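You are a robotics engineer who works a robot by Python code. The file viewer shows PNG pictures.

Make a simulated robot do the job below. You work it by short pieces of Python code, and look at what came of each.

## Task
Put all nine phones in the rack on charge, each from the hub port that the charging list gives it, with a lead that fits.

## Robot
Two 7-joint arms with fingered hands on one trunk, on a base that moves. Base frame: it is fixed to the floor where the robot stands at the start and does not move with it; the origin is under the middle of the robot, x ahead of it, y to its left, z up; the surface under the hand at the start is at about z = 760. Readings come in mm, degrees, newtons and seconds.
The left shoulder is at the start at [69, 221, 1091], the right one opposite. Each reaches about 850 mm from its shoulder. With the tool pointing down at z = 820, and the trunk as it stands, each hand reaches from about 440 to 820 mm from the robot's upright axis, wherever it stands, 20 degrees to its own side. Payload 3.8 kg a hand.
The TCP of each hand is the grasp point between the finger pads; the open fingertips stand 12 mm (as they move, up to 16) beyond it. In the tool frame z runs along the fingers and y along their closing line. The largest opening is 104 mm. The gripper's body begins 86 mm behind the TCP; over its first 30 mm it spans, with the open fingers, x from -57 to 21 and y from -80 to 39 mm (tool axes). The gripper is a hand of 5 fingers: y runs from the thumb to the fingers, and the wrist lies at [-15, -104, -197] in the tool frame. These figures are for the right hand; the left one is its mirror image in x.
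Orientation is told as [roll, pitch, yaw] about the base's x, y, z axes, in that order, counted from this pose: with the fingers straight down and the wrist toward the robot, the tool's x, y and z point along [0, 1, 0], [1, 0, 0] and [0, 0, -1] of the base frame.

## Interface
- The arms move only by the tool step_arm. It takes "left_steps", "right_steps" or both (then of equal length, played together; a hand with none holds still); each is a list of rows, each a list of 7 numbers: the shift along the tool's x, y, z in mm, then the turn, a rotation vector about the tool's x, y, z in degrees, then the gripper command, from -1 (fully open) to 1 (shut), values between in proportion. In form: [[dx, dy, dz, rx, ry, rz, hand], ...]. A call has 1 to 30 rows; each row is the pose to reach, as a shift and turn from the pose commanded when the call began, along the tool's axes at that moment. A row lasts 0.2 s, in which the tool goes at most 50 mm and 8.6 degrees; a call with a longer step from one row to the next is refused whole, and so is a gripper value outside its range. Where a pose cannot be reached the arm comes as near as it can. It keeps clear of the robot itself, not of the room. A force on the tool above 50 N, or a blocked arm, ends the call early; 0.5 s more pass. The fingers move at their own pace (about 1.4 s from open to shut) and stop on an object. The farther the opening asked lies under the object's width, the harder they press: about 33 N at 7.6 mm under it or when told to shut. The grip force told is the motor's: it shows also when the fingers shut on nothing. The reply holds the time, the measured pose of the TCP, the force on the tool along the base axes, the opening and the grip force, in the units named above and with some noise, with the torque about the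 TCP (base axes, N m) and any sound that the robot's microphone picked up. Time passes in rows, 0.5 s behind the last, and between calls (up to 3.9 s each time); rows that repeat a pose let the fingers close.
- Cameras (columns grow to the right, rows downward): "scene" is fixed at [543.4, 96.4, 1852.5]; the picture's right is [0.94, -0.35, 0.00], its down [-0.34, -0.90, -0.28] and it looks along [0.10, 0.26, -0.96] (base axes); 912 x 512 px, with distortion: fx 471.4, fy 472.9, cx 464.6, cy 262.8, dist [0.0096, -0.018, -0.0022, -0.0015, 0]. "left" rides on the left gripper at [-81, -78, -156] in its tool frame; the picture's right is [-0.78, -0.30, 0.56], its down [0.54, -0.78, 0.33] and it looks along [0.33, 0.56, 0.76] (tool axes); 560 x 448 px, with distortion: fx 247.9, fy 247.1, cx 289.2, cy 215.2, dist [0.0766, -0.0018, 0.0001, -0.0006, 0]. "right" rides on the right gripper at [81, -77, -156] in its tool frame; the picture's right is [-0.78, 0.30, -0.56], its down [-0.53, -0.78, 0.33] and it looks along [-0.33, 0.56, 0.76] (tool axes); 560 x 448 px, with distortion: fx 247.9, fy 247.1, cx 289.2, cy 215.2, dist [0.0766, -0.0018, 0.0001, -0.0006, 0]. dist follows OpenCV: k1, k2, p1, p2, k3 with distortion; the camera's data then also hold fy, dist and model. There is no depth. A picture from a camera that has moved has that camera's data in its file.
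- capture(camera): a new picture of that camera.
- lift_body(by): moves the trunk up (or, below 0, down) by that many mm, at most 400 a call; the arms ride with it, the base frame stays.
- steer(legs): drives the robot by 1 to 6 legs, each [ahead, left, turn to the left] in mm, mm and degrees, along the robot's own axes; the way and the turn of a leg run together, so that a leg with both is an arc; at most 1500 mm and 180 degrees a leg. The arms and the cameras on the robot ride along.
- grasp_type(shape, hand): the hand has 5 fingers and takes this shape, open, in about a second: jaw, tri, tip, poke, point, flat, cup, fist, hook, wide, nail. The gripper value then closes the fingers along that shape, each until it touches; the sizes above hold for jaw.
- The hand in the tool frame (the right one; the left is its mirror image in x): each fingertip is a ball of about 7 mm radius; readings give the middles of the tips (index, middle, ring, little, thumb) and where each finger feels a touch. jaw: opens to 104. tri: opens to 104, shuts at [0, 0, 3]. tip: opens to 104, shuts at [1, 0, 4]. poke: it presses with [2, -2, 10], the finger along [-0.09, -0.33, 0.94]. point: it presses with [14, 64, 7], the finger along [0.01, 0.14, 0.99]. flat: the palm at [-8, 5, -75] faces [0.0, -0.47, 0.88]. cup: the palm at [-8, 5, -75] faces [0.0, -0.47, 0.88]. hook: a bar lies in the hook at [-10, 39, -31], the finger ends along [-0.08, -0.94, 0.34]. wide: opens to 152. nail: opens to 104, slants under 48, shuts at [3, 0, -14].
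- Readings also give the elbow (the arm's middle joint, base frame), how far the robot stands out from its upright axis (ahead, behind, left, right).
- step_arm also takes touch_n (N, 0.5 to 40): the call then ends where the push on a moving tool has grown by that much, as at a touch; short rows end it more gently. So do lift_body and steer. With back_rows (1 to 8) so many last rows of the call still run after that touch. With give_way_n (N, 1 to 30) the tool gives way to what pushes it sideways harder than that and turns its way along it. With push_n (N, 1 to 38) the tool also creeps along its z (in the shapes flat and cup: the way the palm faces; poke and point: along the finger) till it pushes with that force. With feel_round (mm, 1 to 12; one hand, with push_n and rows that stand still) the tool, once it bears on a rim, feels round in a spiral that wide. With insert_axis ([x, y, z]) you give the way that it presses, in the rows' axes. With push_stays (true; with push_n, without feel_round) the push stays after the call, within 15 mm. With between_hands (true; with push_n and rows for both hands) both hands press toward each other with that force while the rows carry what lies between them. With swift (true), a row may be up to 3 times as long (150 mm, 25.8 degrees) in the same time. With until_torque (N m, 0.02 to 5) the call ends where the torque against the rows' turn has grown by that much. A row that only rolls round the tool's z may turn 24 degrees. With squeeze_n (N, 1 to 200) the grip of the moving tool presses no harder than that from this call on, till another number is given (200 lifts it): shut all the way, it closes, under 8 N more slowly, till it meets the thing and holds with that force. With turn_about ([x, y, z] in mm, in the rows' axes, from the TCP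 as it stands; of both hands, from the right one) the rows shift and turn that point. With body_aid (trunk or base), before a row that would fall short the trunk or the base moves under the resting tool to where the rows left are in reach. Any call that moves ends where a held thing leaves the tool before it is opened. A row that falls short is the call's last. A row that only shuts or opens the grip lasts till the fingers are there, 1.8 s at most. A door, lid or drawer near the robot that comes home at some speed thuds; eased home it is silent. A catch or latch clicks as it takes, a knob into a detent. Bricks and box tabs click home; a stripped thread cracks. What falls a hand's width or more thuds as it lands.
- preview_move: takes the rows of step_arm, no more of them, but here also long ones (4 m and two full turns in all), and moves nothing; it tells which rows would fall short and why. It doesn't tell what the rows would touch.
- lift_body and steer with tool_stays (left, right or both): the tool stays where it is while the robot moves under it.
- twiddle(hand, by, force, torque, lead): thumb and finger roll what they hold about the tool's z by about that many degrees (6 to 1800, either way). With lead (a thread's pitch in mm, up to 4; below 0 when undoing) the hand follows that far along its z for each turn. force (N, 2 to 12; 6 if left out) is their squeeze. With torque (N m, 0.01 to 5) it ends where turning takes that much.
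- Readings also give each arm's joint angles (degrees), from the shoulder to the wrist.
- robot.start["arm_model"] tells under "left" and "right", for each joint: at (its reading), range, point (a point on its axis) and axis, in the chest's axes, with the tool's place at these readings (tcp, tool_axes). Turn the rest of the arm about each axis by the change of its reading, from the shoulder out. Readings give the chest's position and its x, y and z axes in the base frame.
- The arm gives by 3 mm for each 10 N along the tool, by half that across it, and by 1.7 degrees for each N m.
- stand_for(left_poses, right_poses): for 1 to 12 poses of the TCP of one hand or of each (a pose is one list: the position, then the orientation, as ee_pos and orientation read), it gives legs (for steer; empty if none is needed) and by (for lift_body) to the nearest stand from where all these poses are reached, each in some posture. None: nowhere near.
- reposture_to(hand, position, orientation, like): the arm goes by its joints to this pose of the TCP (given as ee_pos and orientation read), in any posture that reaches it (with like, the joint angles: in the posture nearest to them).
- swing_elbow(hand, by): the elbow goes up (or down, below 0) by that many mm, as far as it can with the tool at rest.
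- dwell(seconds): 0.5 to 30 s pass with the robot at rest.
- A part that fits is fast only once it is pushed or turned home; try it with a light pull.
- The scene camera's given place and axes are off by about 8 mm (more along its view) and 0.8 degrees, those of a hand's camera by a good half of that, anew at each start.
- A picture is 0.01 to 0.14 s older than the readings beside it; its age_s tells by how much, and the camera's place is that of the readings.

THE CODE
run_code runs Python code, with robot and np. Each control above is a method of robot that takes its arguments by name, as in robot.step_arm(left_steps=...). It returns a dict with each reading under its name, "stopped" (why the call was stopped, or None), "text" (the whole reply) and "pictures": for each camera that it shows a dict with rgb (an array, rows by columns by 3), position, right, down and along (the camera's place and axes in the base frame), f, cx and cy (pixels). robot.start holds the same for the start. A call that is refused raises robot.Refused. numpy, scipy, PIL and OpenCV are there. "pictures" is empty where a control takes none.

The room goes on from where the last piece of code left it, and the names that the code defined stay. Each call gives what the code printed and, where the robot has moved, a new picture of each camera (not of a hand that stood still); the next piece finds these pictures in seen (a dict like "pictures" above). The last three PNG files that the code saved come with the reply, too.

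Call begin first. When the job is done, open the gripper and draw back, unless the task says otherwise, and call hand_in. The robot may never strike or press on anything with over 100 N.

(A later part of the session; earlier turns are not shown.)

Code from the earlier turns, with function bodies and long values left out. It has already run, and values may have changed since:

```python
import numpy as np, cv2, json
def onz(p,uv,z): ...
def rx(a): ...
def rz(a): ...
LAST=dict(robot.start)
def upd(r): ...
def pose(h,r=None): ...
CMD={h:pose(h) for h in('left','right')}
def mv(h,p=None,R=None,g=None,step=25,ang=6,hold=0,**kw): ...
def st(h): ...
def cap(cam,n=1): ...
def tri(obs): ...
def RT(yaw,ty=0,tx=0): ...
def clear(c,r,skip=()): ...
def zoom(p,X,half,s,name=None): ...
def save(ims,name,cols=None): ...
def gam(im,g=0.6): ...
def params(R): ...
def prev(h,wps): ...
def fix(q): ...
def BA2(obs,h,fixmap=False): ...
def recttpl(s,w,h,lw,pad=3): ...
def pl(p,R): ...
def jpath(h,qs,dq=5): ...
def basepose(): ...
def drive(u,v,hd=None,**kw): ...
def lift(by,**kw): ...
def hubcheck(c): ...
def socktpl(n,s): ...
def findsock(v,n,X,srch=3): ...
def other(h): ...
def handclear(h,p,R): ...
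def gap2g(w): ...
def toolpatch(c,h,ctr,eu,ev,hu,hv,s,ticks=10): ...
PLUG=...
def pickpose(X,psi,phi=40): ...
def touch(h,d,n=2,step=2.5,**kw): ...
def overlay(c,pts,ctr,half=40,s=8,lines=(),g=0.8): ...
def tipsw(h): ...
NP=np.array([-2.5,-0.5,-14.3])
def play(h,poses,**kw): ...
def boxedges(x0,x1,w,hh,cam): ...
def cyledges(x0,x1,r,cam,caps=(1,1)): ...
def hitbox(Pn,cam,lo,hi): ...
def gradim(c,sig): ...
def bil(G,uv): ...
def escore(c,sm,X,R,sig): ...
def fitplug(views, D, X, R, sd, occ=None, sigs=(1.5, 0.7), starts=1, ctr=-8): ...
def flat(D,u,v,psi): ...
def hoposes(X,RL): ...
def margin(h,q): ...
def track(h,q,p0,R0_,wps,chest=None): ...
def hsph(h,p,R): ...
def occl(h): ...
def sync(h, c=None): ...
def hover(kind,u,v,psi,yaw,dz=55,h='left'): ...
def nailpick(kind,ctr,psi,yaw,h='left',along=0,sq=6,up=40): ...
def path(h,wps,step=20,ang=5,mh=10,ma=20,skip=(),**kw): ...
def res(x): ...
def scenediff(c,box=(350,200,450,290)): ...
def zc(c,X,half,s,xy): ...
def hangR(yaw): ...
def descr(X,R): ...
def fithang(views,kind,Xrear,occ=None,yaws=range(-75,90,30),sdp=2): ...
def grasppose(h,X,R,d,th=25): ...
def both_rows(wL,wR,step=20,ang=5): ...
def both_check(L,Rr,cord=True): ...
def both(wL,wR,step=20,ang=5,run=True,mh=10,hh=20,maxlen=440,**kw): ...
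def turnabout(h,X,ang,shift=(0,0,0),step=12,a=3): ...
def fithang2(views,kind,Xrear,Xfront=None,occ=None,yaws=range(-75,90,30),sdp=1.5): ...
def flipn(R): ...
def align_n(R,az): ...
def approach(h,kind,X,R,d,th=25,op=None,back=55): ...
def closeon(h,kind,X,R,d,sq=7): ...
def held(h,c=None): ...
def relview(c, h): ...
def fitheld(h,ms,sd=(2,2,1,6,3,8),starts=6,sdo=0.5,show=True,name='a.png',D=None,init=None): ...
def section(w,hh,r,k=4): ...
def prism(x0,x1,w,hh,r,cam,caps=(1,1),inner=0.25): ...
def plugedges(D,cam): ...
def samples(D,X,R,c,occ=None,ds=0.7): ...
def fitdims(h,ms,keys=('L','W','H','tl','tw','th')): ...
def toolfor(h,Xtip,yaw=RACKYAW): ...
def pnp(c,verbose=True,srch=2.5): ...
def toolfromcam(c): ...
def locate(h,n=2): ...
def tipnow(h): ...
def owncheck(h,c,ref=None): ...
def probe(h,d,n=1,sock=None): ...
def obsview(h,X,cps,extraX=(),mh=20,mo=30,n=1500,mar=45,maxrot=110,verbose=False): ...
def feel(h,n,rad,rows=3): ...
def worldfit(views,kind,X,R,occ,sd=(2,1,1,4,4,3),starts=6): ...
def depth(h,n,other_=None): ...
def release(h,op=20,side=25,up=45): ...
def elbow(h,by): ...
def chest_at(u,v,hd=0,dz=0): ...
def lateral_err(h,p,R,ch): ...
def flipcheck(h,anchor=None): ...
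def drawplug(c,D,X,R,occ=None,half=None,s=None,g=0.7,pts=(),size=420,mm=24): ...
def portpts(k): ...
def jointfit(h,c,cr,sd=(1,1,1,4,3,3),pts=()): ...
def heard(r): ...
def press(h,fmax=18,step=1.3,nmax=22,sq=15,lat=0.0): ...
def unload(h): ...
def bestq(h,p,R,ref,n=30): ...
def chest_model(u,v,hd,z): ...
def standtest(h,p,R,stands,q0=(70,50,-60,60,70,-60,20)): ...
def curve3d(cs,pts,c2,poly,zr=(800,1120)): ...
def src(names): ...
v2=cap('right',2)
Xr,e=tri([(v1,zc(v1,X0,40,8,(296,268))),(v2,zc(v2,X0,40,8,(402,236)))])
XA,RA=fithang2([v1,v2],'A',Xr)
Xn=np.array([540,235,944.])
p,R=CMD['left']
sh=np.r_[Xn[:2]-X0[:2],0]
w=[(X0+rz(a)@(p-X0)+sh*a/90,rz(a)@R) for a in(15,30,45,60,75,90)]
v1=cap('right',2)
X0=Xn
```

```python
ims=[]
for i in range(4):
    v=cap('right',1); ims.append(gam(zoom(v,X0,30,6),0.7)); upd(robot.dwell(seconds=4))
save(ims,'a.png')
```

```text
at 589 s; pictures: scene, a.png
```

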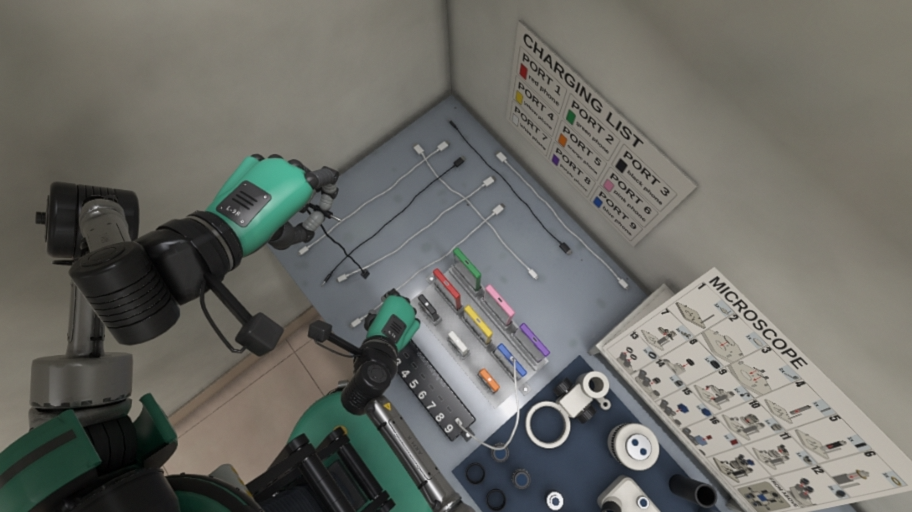

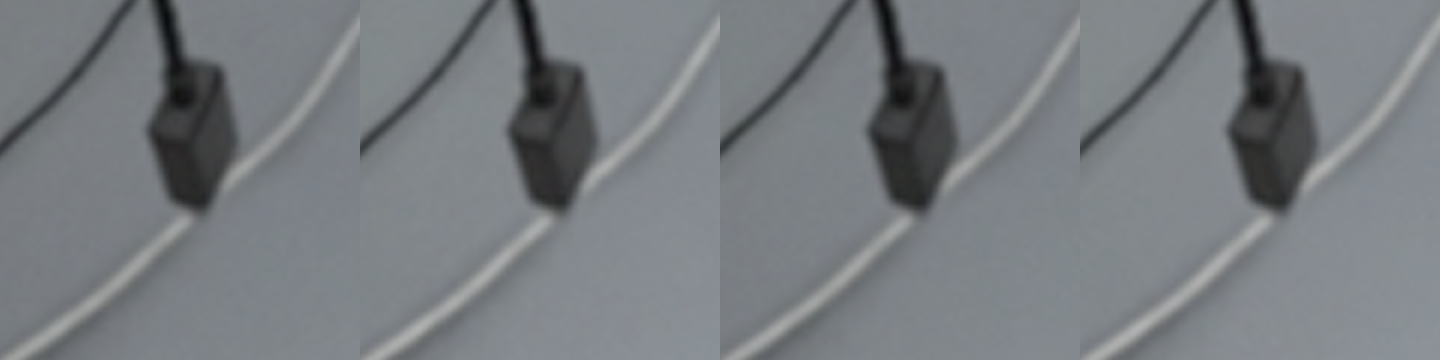

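```python
v1=cap('right',2)
r=path('right',[(X0+[10,-80,30],RT(40,-10,-30))],step=20,ang=6)
v2=cap('right',2)
Xr=onz(v1,zc(v1,X0,40,8,(325,215)),958.)
XA,RA=fithang2([v1,v2],'A',Xr,sdp=2.5)
save([drawplug(v,PLUG['A'],XA,RA) for v in(v1,v2)],'a.png')
```

```text
[(516, 'yaw -71.9'), (515, 'yaw -71.5'), (515, 'yaw -72.8')]
front [547.5 236.8 935.3] axis [ 0.05  0.05 -1.  ] yaw -71.6
at 592 s; pictures: scene, right, a.png
```

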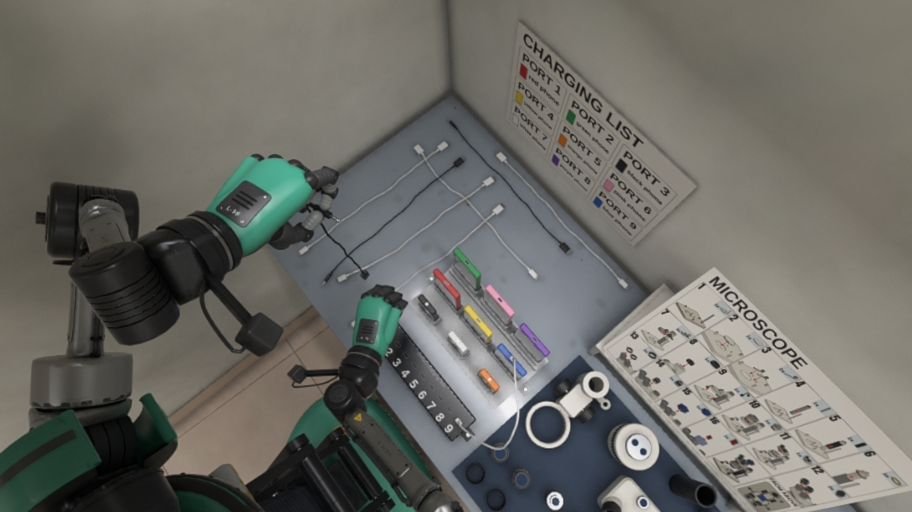

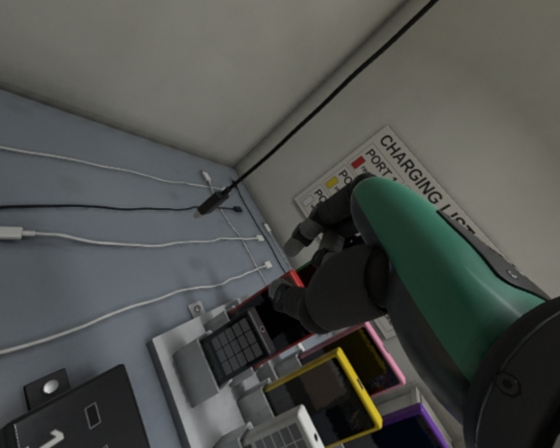

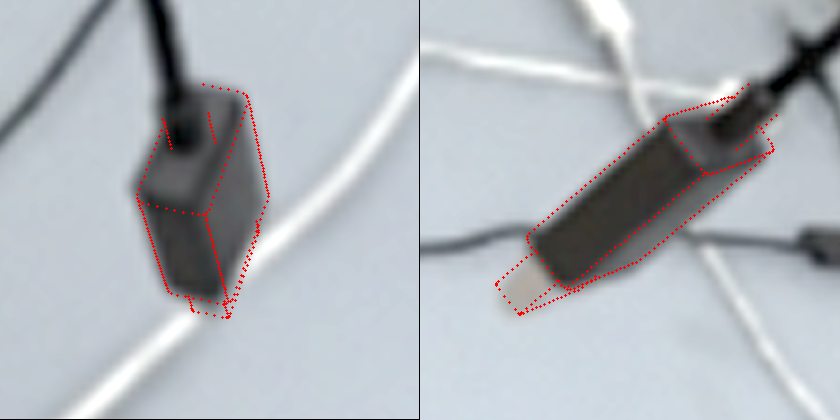

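```python
def grabtab(h,pts_,yaws,q0,p0,R0_):
    sg=-1 if h=='right' else 1
    for X in pts_:
        row=[]
        for y in yaws:
            Rp=hangR(y); pg,Rg=grasppose(h,np.array(X,float),Rp,15,25); pre=pg+sg*Rp[:,1]*55+[0,0,8]
            q,m,ba,em,_=track(h,q0,p0,R0_,[(pre,grasppose(h,np.array(X,float),hangR(y/2),15,25)[1]),(pre,Rg),(pg,Rg)])
            ch=min(clear(*hsph(h,pre,Rg))[0],clear(*hsph(h,pg,Rg))[0],ba[0])
            row.append('   --  ' if em>2 else '%3d/%3d'%(m,ch))
        print(X,' '.join(row))
yaws=[-90,-70,-50,-30,0,30,60,80,100,120]
print(' '*15,' '.join('%7d'%y for y in yaws))
import time; t0=time.time()
grabtab('right',[(u,v,940) for u in(450,510) for v in(60,140,220)],yaws,LAST['right_joint angles'],*CMD['right']); print(time.time()-t0)
```

```text
-90     -70     -50     -30       0      30      60      80     100     120
(450, 60, 940)    --      --      --     4/ 67   6/ 23  15/ 13  25/ 26  20/ 45  16/ 67   2/ 82
(450, 140, 940)    --      --      --     5/ 91  17/ 72  24/ 64  34/ 78  31/ 86  15/ 89    --  
(450, 220, 940)    --      --      --     5/ 82  18/ 99  26/110  25/101  15/ 86    --      --  
(510, 60, 940)    --      --     4/ 54  13/ 27  17/  1  27/ 13  24/ 26  19/ 45  18/ 66    --  
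(510, 140, 940)    --      --     4/ 85  12/ 84  27/ 64  33/ 59  34/ 66  22/ 63    --      --  
(510, 220, 940)    --      --      --     6/ 89  19/ 98  25/ 86  21/ 67    --      --      --  
7.651552200317383
at 592 s; pictures: none, as the robot has not moved
```

```python
X0=XA+[0,0,10]; Xn=np.array([455,105,950.])
r=path('right',[((560,80,1020),RT(50,0,-15)),((545,0,1040),RT(70,15))],step=25,ang=7)
sh=Xn-X0
p,R=CMD['left']; w=[(X0+rz(-a)@(p-X0)+sh*a/90,rz(-a)@R) for a in(15,30,45,60,75,90)]
print(track('left',LAST['left_joint angles'],p,R,w)[:4])
if r is not None:
    r=turnabout('left',X0,-90,sh,step=14,a=4); upd(robot.dwell(seconds=4)); st('left'); st('right')
    cs=cap('scene'); v1=cap('right',2); X0=Xn
    save([gam(zoom(v1,X0,40,8),0.7)],'a.png')
```

```text
(array([ 92.04,  57.24, -27.37, 114.95, 122.1 , -85.99,   2.17]), 5.296316843998767, (50.3, 'lwall', 12), 0.010339161138115708)
left p [ 406.03   93.93 1350.9 ] F [-0.65  0.55 -0.2 ] gap 1.2 gf 6.4 tips [-4.4, 7.2, -12.7] [-2.0, -10.6, -14.5] q [94, 59, -30, 115, 123, -84, 1] elb [ 289.  433. 1235.]
right p [ 543.94   -0.59 1040.5 ] F [-0.38  0.13  0.1 ] gap 19.9 gf 0.1 tips [-0.3, 17.0, 4.1] [0.0, -18.1, 3.3] q [109, 32, -105, 94, 126, -49, -16] elb [ 375. -387. 1269.]
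at 604 s; pictures: scene, right, left, a.png
```

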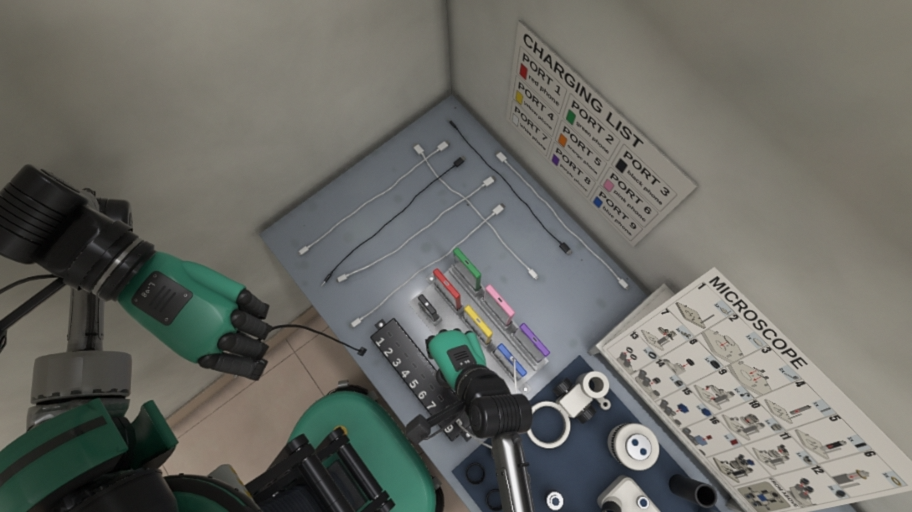

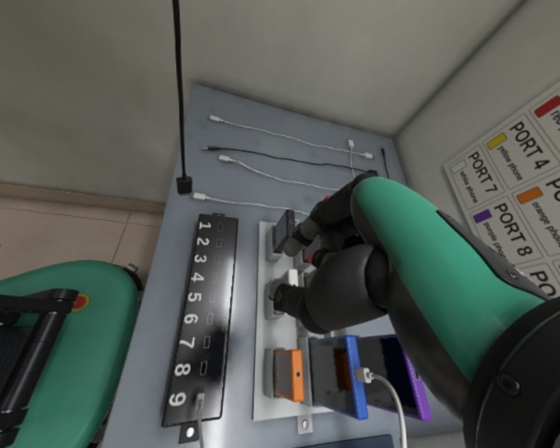

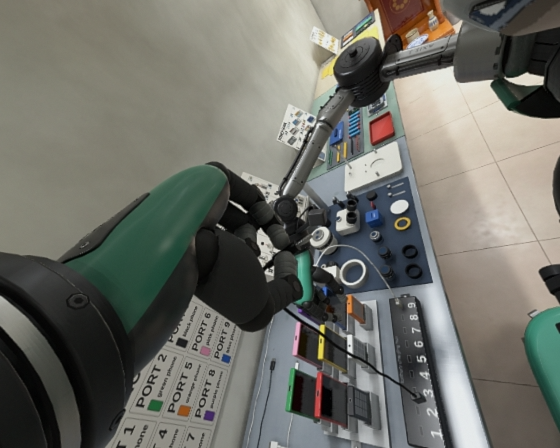

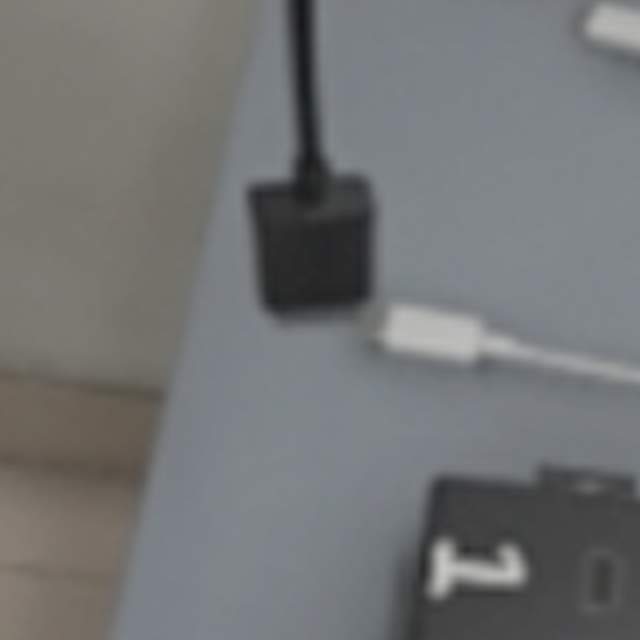

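```python
cl=cap('left',2)
Xr,e=tri([(v1,zc(v1,X0,40,8,(311,198))),(cs,(361,350.5)),(cl,(419,397))]); print(Xr,e)
r=path('right',[(Xr+[65,-25,15],RT(90,10,-20))],step=20,ang=6)
v2=cap('right',2)
XA,RA=fithang2([v1,v2],'A',Xr,sdp=2.5)
p,R=pose('left')
save([drawplug(v,PLUG['A'],XA,RA) for v in(v1,v2)]+[gam(zoom(cl,p+R@NP,30,7),0.6)],'a.png')
```

```text
[450.3  117.23 958.97] [2.1, 0.7, 2.0]
[(524, 'yaw -74.0'), (524, 'yaw -73.1'), (522, 'yaw -76.5')]
front [450.9 121.9 930.8] axis [ 0. -0. -1.] yaw -74.0
at 606 s; pictures: scene, right, a.png
```

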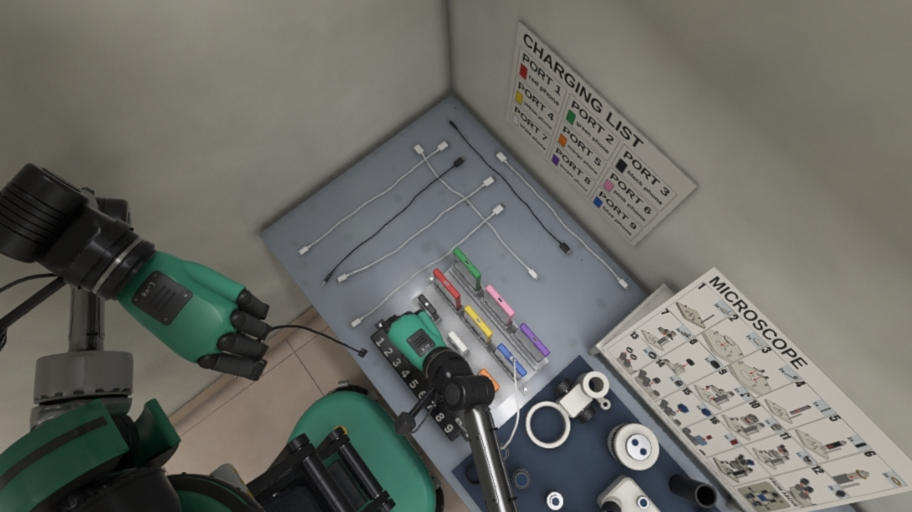

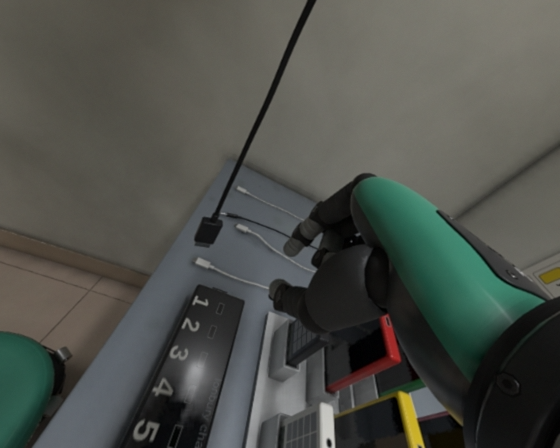

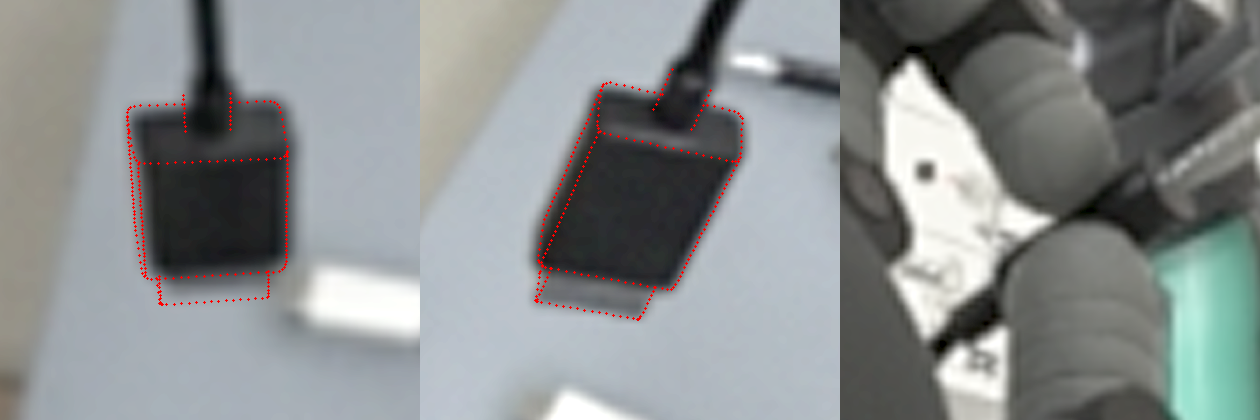

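```python
RA=align_n(RA,106)
o=approach('right','A',XA,RA,16,th=22)
if o: XA,RA=o; print(descr(XA,RA))
```

```text
grasp [451.91 122.71 949.82] [105.89  21.85   0.27]
pre [-0.08  3.37 -4.23 -2.09  0.54 -1.55] 1.3
in [-0.02  0.46  0.72  0.77  3.81  0.46] 0.62
tips in plug frame [[-16.643340633340166, -0.5204476312742978, 14.707754621134189], [-15.930954633309543, -1.9532857079253751, -19.105992305715823]]
right p [450.81 117.83 950.  ] F [-0.18 -0.79 -0.2 ] gap 18.8 gf 0.0 tips [0.8, 15.9, 4.0] [0.3, -17.9, 2.2] q [88, 4, -95, 72, 126, -68, -43] elb [ 415. -245. 1176.]
front [448.5 116.9 930.9] axis [ 0.04 -0.07 -1.  ] yaw -72.8
at 613 s; pictures: scene, right, a.png
```

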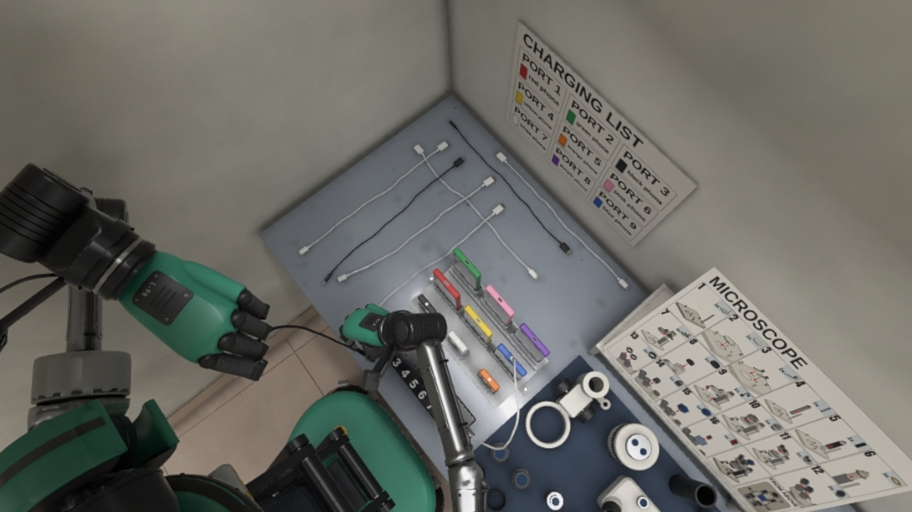

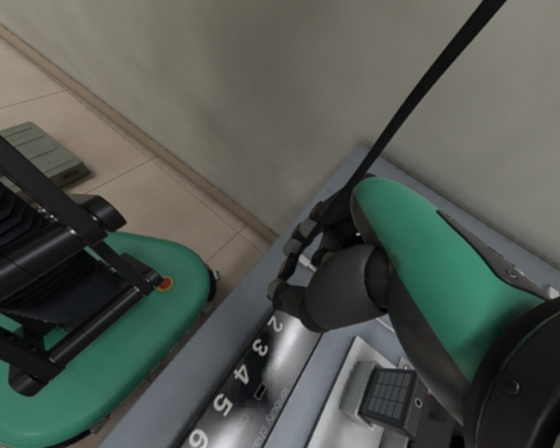

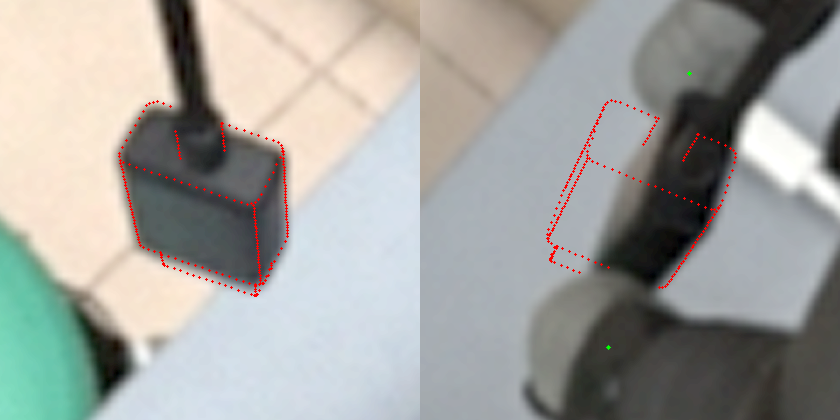

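```python
c=cap('right',3); cl=cap('left',2); cs=cap('scene',2)
p,R=pose('right')
save([gam(zoom(c,p,70,5),0.6),gam(zoom(cl,p,35,10),0.6),gam(zoom(cs,p,35,10),0.6)],'b.png')
X1,R1=fithang2([c],'A',XA-RA[:,0]*23.6,occ=occl('right'),sdp=2.0,yaws=range(-90,90,20))
save([drawplug(c,PLUG['A'],X1,R1,occl('right'))],'a.png')
```

```text
[(217, '] yaw 3.7'), (208, ' yaw 18.7'), (207, ' yaw 19.2')]
front [452.8 117.3 934.6] axis [ 0.21 -0.2  -0.96] yaw 5.2
at 614 s; pictures: a.png
```

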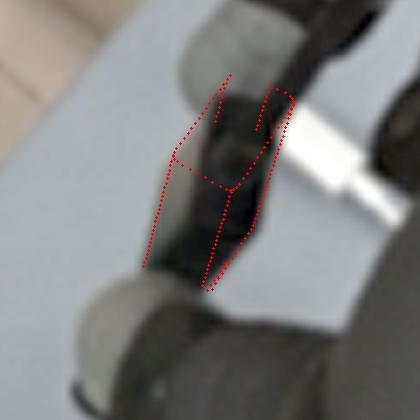

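View b.png

```text
The path b.png is not an absolute path, it should start with `/`. Maybe you meant /b.png?
```

```python
save([gam(zoom(c,p+[0,0,30],70,6),0.55),gam(zoom(cl,p,35,12),0.6)],'c.png')
```

```text
at 614 s; pictures: c.png
```

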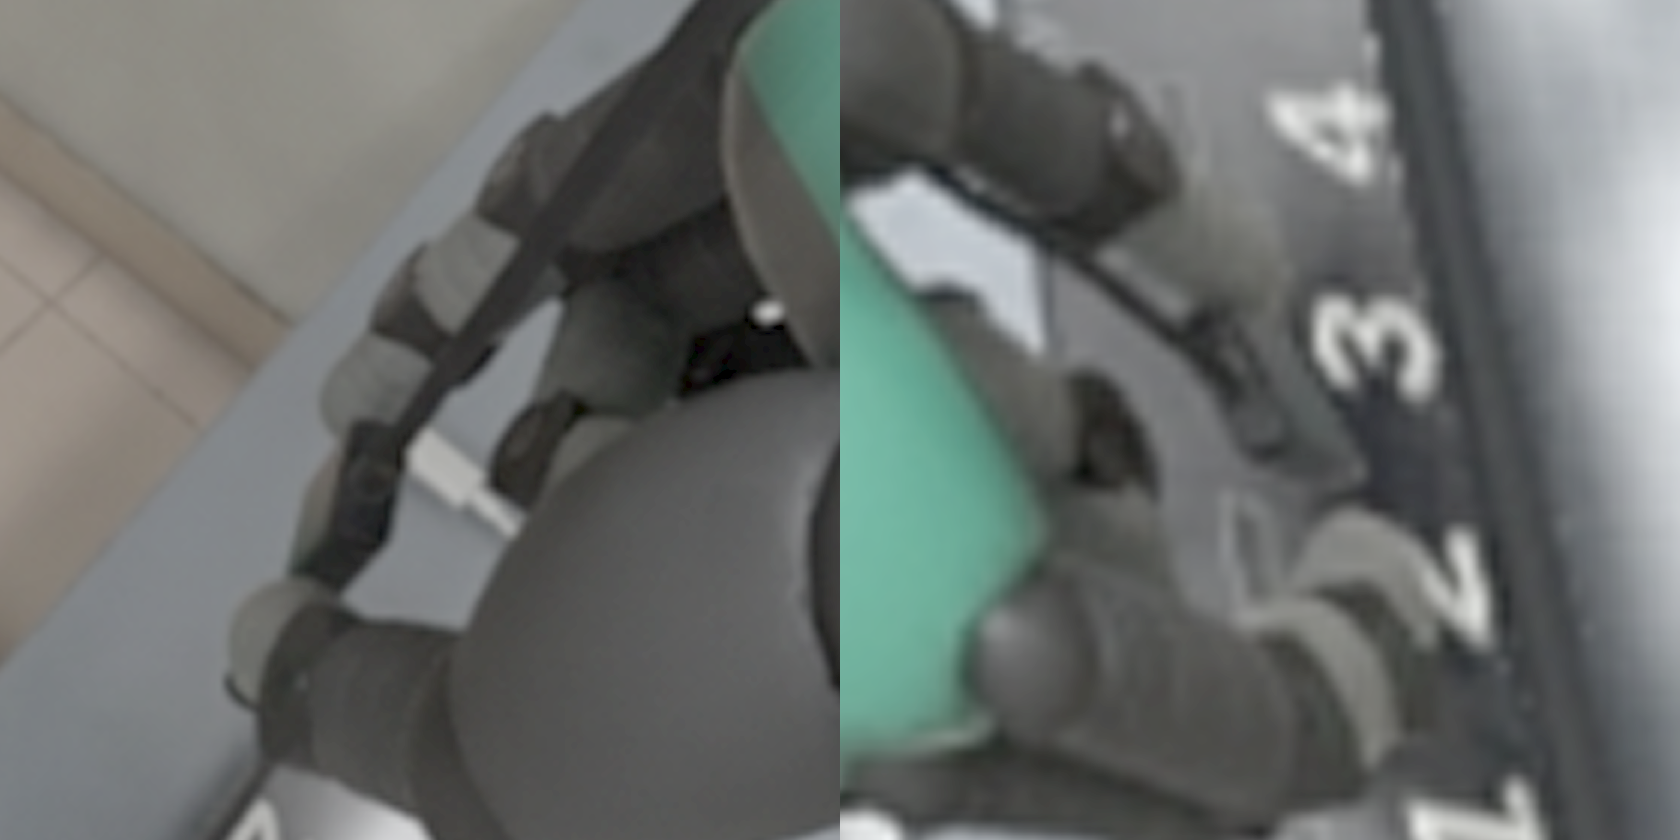

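```python
mv('right',g=gap2g(44),hold=2)
p,R=CMD['right']; d=-RA[:,1]
r=path('right',[(p+d*55+[0,0,8],R)],step=8); upd(robot.dwell(seconds=2))
v1=cap('right',2)
r=path('right',[(p+[50,-70,35],RT(60,10,-10))],step=20)
v2=cap('right',2)
XA,RA=fithang2([v1,v2],'A',np.array([449,118,954.5]),sdp=2.5)
save([drawplug(v,PLUG['A'],XA,RA) for v in(v1,v2)],'a.png')
```

```text
[(437, ' yaw 21.3'), (437, ' yaw 21.0'), (436, ' yaw 21.9')]
front [450.6 115.8 938.9] axis [-0.02  0.02 -1.  ] yaw 21.6
at 622 s; pictures: scene, right, a.png
```

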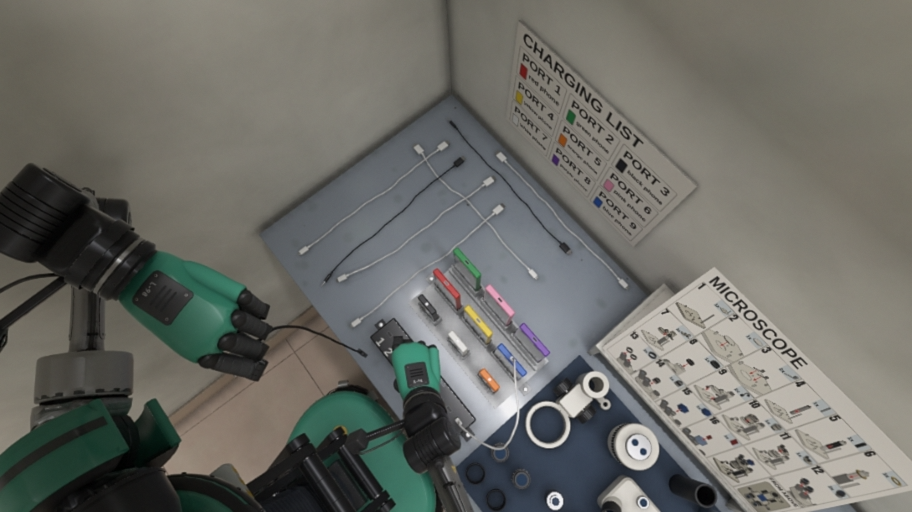

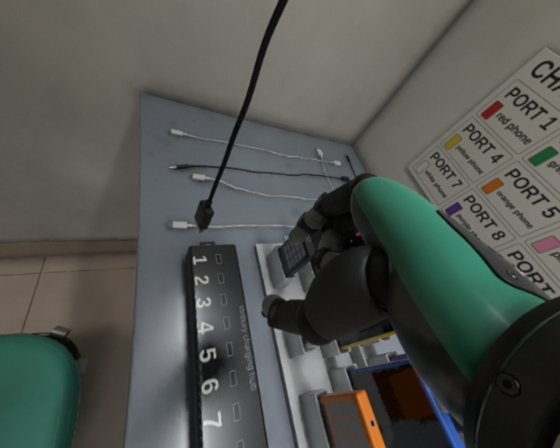

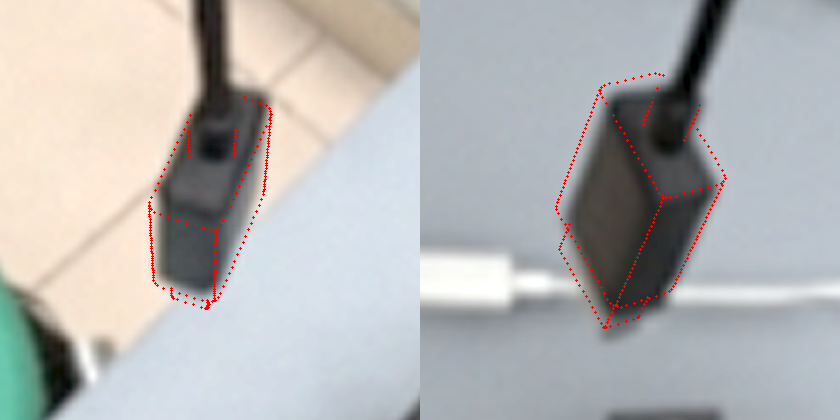

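```python
X0=XA+[0,0,10]
r=path('right',[(X0+[15,-70,25],RT(20,25))],step=20)
v3=cap('right',2)
best=[]
for dz in(-6,-3,0):
    X,R=fithang2([v1,v2,v3],'A',XA+[0,0,23.6+dz],sdp=2.5,yaws=[10,30])
    best.append((sum(escore(c,samples(PLUG['A'],X,R,c,None),X,R,0.7) for c in(v1,v2,v3)),X,R))
best.sort(key=lambda a:-a[0]); _,XA,RA=best[0]
save([drawplug(v,PLUG['A'],XA,RA) for v in(v1,v2,v3)],'a.png')
```

```text
[(653, ' yaw 19.9'), (651, ' yaw 19.4')]
front [450.8 115.4 938.3] axis [-0.01 -0.   -1.  ] yaw 19.7
[(653, ' yaw 19.6'), (653, ' yaw 20.1')]
front [450.8 115.4 938.3] axis [-0.01 -0.   -1.  ] yaw 19.7
[(653, ' yaw 19.6'), (652, ' yaw 19.3')]
front [450.8 115.4 938.3] axis [-0.01 -0.   -1.  ] yaw 19.7
at 624 s; pictures: scene, right, a.png
```

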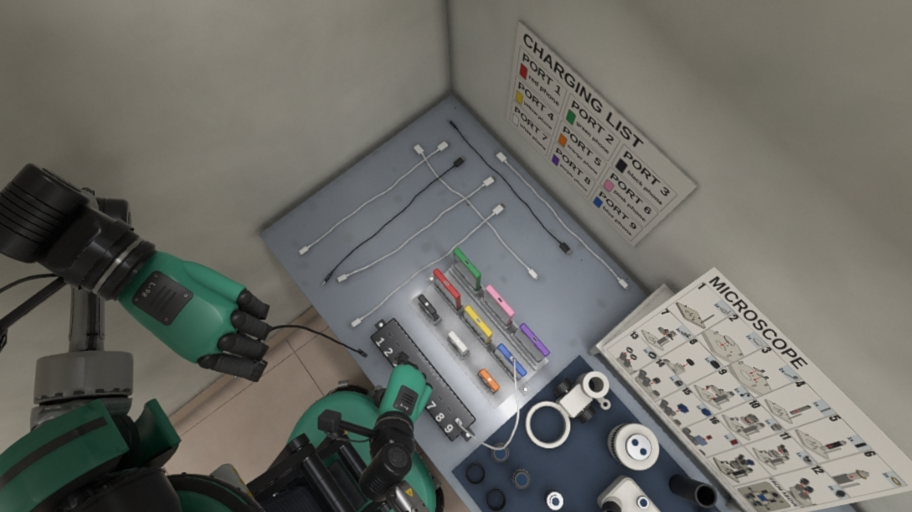

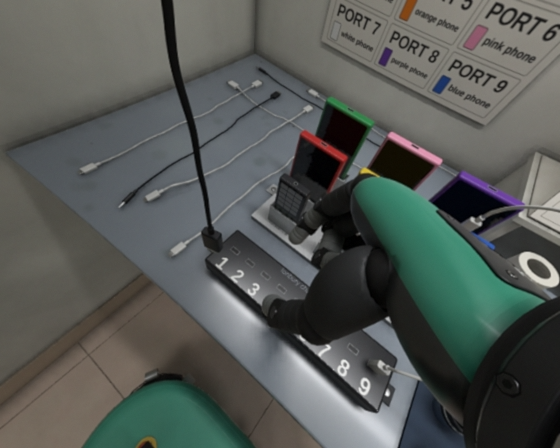

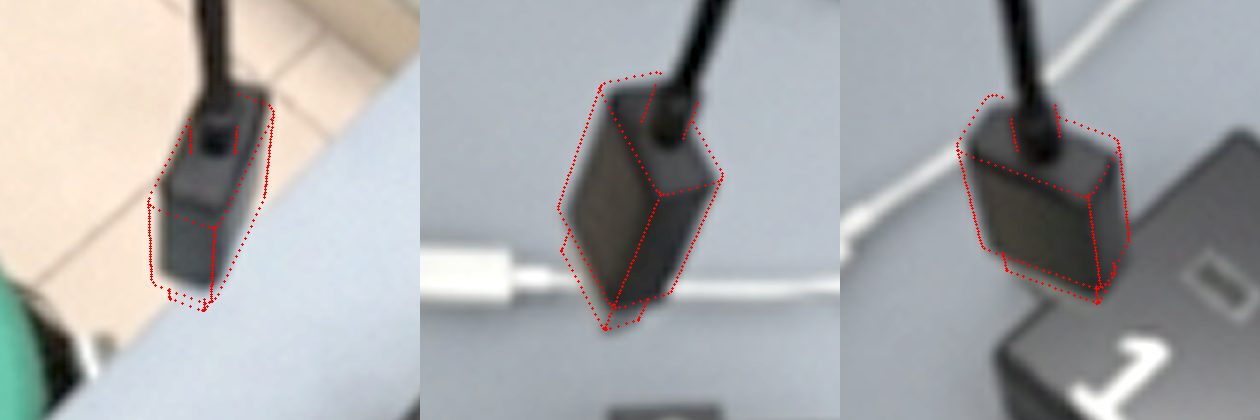

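```python
res=[]
for W,H in[(15.5,7.8),(14.8,7.1),(14.2,6.5)]:
  for L in(23.6,22.5):
    D=dict(PLUG['A'],W=W,H=H,L=L)
    X,R,x,s_=fitplug([v1,v2,v3],D,XA+[0,0,-2],RA,[2.5,1.5,1.5,6,3,3],None,(1.2,0.7),starts=3)
    sc_=sum(escore(c,samples(D,X,R,c,None),X,R,0.7) for c in(v1,v2,v3)); res.append((sc_,D,X,R)); print(W,H,L,round(sc_),round(s_,2),descr(X,R))
res.sort(key=lambda a:-a[0]); _,DB,XA,RA=res[0]
save([drawplug(v,DB,XA,RA) for v in(v1,v2,v3)],'a.png')
```

```text
15.5 7.8 23.6 653 1.1 front [450.8 115.4 938.2] axis [-0.01  0.   -1.  ] yaw 20.0
15.5 7.8 22.5 656 1.12 front [450.7 115.3 939. ] axis [-0.01 -0.01 -1.  ] yaw 20.0
14.8 7.1 23.6 707 1.17 front [450.8 115.2 938.2] axis [-0.01 -0.01 -1.  ] yaw 19.6
14.8 7.1 22.5 705 1.18 front [450.7 115.1 939. ] axis [-0.01 -0.02 -1.  ] yaw 20.1
14.2 6.5 23.6 691 1.14 front [450.8 115.  938.3] axis [-0.01 -0.02 -1.  ] yaw 20.6
14.2 6.5 22.5 684 1.15 front [450.8 114.9 938.8] axis [-0.01 -0.03 -1.  ] yaw 21.1
at 624 s; pictures: a.png
```

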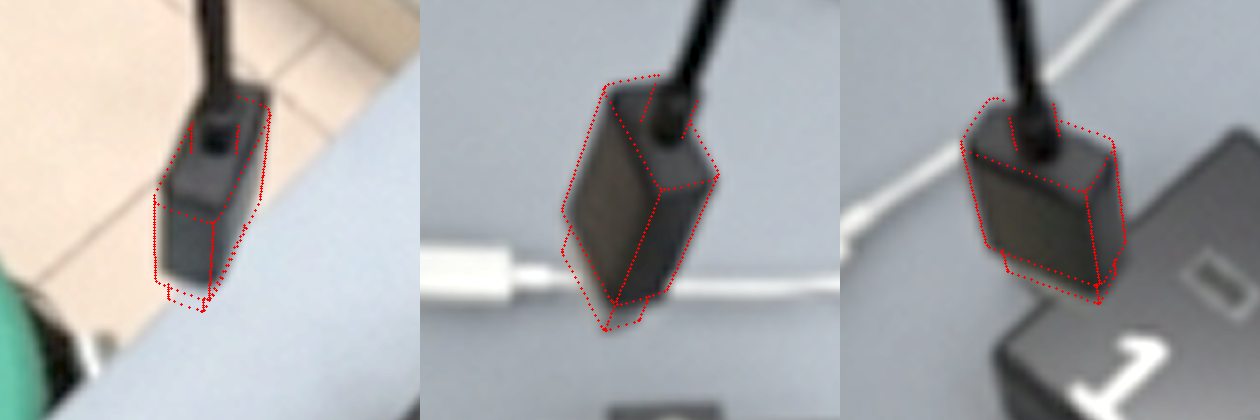

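```python
PLUG['B']=dict(PLUG['A'],W=14.7,H=7.0,L=23.2,rd=4.2)
def approach2(h,kind,X,R,d,th=25,op=40,back=55,sd=1.5):
    D=PLUG[kind]; pg,Rg=grasppose(h,X,R,d,th); sg=-1 if h=='right' else 1; ry_=0 if kind=='J' else 4
    print('grasp',pg,params(Rg)); mv(h,g=gap2g(op))
    r=path(h,[(pg+sg*R[:,1]*back+[0,0,8],Rg)],ma=15)
    if r is None: return None
    c=cap(h); sync(h,c)
    X1,R1,x,s_=fitplug([c],D,X,R,[0.3,sd,sd,ry_,2,2],occl(h),(2.5,1.5,0.7),starts=3); print('pre',x,round(s_,2)); i0=drawplug(c,D,X1,R1,occl(h))
    if kind=='J': R1=R1@rx(0)
    pg,Rg=grasppose(h,X1,R1,d,th)
    r=path(h,[(pg,Rg)],step=8,ma=15)
    if r is None: return None
    c2=cap(h,2); oc=occl(h); sync(h,c2)
    X2,R2,x,s_=fitplug([c2],D,X1,R1,[0.3,1.5,1.5,ry_,2,2],oc,(2,1.2,0.7),starts=3); print('in',x,round(s_,2)); i1=drawplug(c2,D,X2,R2,oc)
    ims=[i0,i1]
    if s_>0.8:
        mv(h,g=gap2g(D['H']+13),hold=2)
        c3=cap(h,2); oc=occl(h); sync(h,c3)
        X2,R2,x,s_=fitplug([c3],D,X2,R2,[0.3,1,1,ry_,2,2],oc,(1.2,0.7),starts=2); print('in2',x,round(s_,2)); ims.append(drawplug(c3,D,X2,R2,oc,pts=tipsw(h)))
    print('tips in plug frame',((tipsw(h)-X2)@R2).round(1).tolist()); st(h)
    save(ims,'a.png'); return X2,R2
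RA=align_n(RA,20)
o=approach2('right','B',XA,RA,16,th=23)
if o: XA,RA=o; print(descr(XA,RA))
```

```text
grasp [451.76 114.27 957.24] [19.38 22.6   0.7 ]
pre [-0.05 -1.    0.18  1.78  0.75 -1.43] 1.24
in [-0.07 -1.17  0.31  0.37  1.17  2.28] 1.16
in2 [-0.08 -0.52  0.97  1.05  1.75  0.61] 1.14
tips in plug frame [[-15.7, 3.7, 19.5], [-14.2, 2.1, -20.1]]
right p [453.48 114.33 957.2 ] F [ 0.2  -0.92  0.1 ] gap 19.4 gf 0.0 tips [0.5, 19.5, 4.6] [0.1, -20.2, 3.8] q [96, 18, -103, 118, 46, -60, 104] elb [ 402. -321. 1206.]
front [452.5 113.1 938.4] axis [-0.08 -0.01 -1.  ] yaw 16.4
at 631 s; pictures: scene, right, a.png
```

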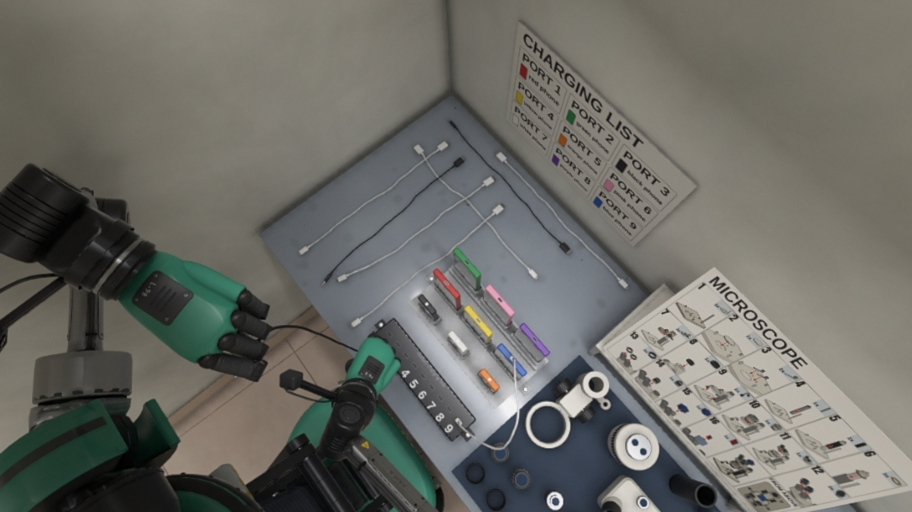

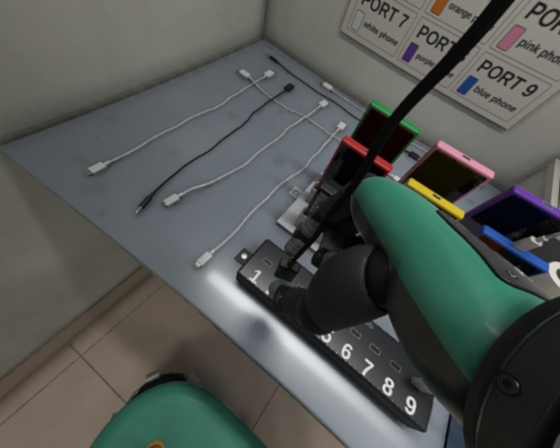

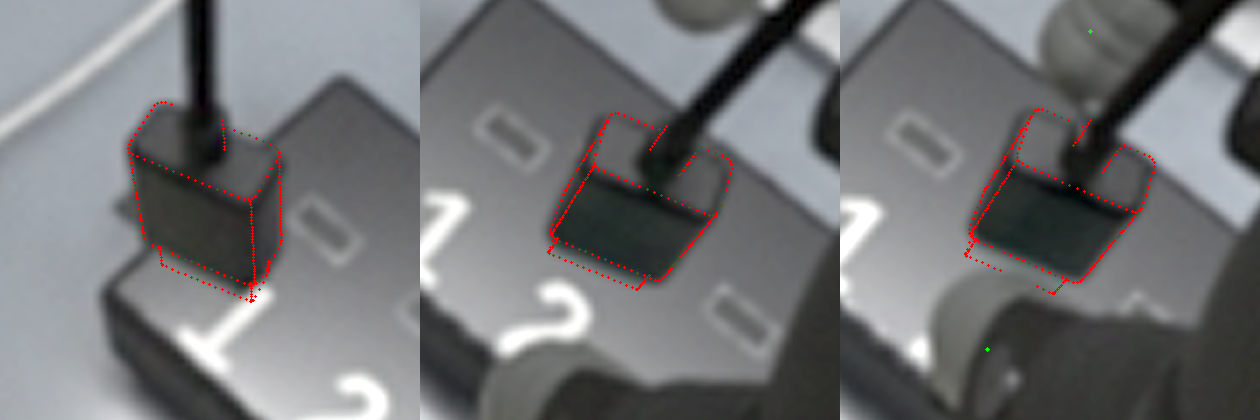

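```python
mv('right',hold=2)
closeon('right','B',XA,RA,16)
```

```text
right p [453.85 110.9  958.1 ] F [0.42 0.28 0.5 ] gap 2.8 gf 6.6 tips [2.4, 7.3, 4.4] [-0.3, -10.8, 3.2] q [96, 19, -103, 118, 46, -60, 103] elb [ 407. -321. 1205.]
at 635 s; pictures: scene, right, a.png
```

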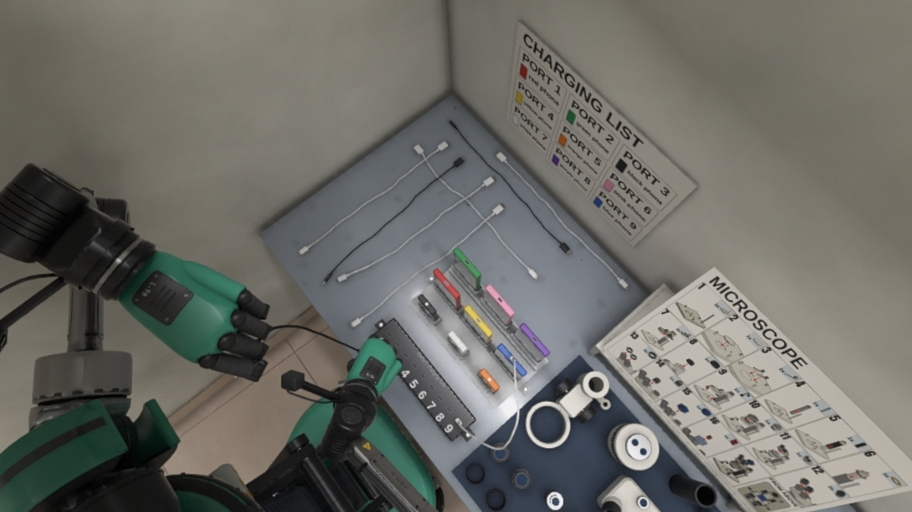

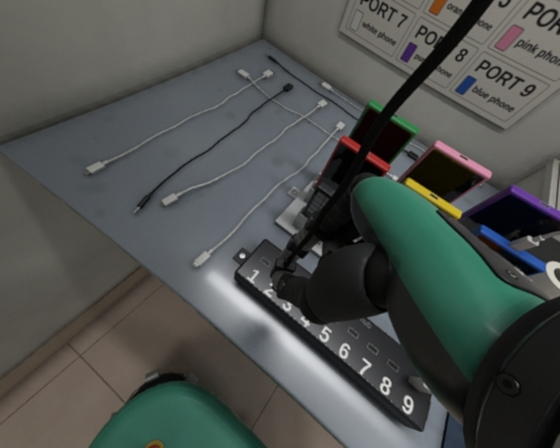

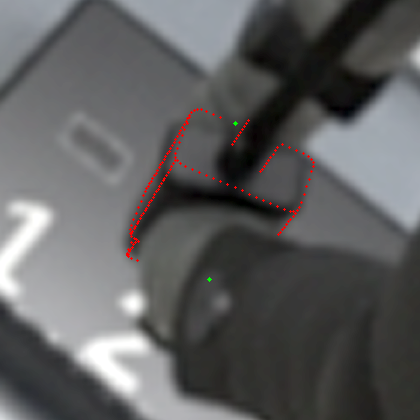

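```python
wL=[((480,230,1310),RT(-68,5,-15)),((580,360,1210),RT(-60,20,-10)),((640,400,1060),RT(-60,40)),((620,350,965),RT(-60,55)),((585,270,945),RT(-60,62))]
wR=[((480,100,980),RT(20,20)),((530,100,1020),RT(20,15)),((570,100,1170),RT(35,-20)),((600,170,1260),RT(55,-45)),((620,230,1315),RT(70,-55))]
print(track('left',LAST['left_joint angles'],*CMD['left'],wL)[:4]); print(track('right',LAST['right_joint angles'],*CMD['right'],wR)[:4])
print([round(np.linalg.norm(np.array(a[0])-b[0])) for a,b in zip(wL,wR)])
both(wL,wR,run=False)
```

```text
(array([ 41.68,  86.78, -67.6 , 130.02, -14.31, -34.22,  23.26]), 13.980665531197218, (6.5, 'lwall', 12), 0.1352162577107998)
(array([131.13, -21.  , -90.02,  51.17,  72.98, -63.01,  -6.29]), 2.0, (137.9, 'arch', 11), 1.6663644824984272)
[355, 326, 327, 346, 374]
NOT MOVED {'hh': 177, 'env': (47.7, 'lwall', 24, 'left'), 'arm': (6.5, 'lwall', 12, 'left'), 'ik': 1.7, 'len': 388, 'mL': 14, 'mR': 2, 'q': {'left': [42, 87, -68, 130, -14, -34, 23], 'right': [131, -21, -90, 51, 73, -63, -6]}} []
at 635 s; pictures: scene
```

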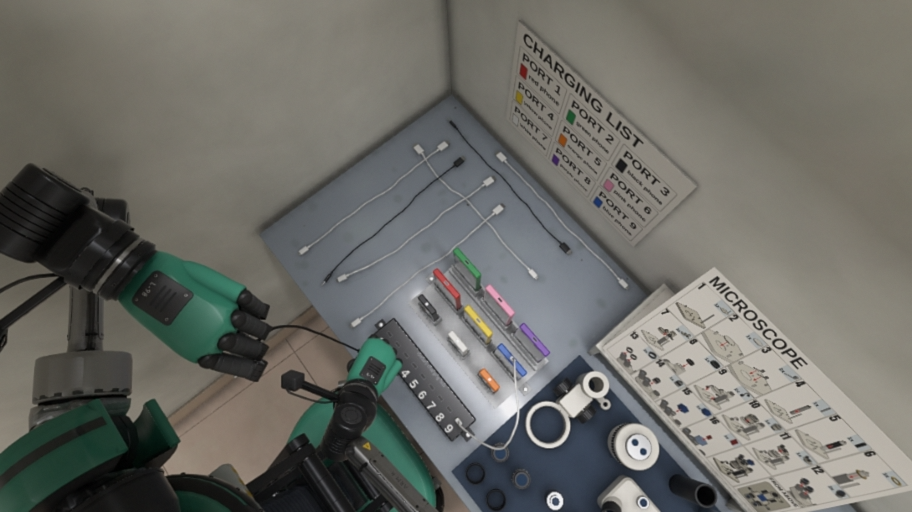

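```python
drive(91,-58,tool_stays='both')
wL=[((480,220,1310),RT(-68,5,-15)),((580,340,1210),RT(-60,20,-10)),((640,370,1060),RT(-60,40)),((620,320,965),RT(-60,55)),((575,245,945),RT(-60,62))]
wR=[((480,90,980),RT(20,20)),((520,80,1020),RT(20,15)),((550,70,1170),RT(35,-20)),((570,130,1260),RT(55,-45)),((585,185,1315),RT(70,-55))]
r=both(wL[:3],wR[:3],step=18); st('left'); st('right')
```

```text
base (array([ 88.04, -54.04]), -0.1999999999999993) None 
left p [ 640.    369.17 1060.6 ] F [0.33 0.63 0.1 ] gap 2.8 gf 6.1 tips [-3.8, 6.5, -13.8] [-3.1, -11.1, -14.4] q [51, 88, -44, 103, 96, -40, -62] elb [ 162.  456. 1205.]
right p [ 550.74   69.73 1170.6 ] F [-0.05  0.76 -0.3 ] gap 3.0 gf 6.9 tips [2.4, 7.3, 4.4] [0.3, -11.1, 3.2] q [122, 4, -92, 90, 77, -80, 47] elb [ 380. -269. 1344.]
at 644 s; pictures: scene, right, left
```

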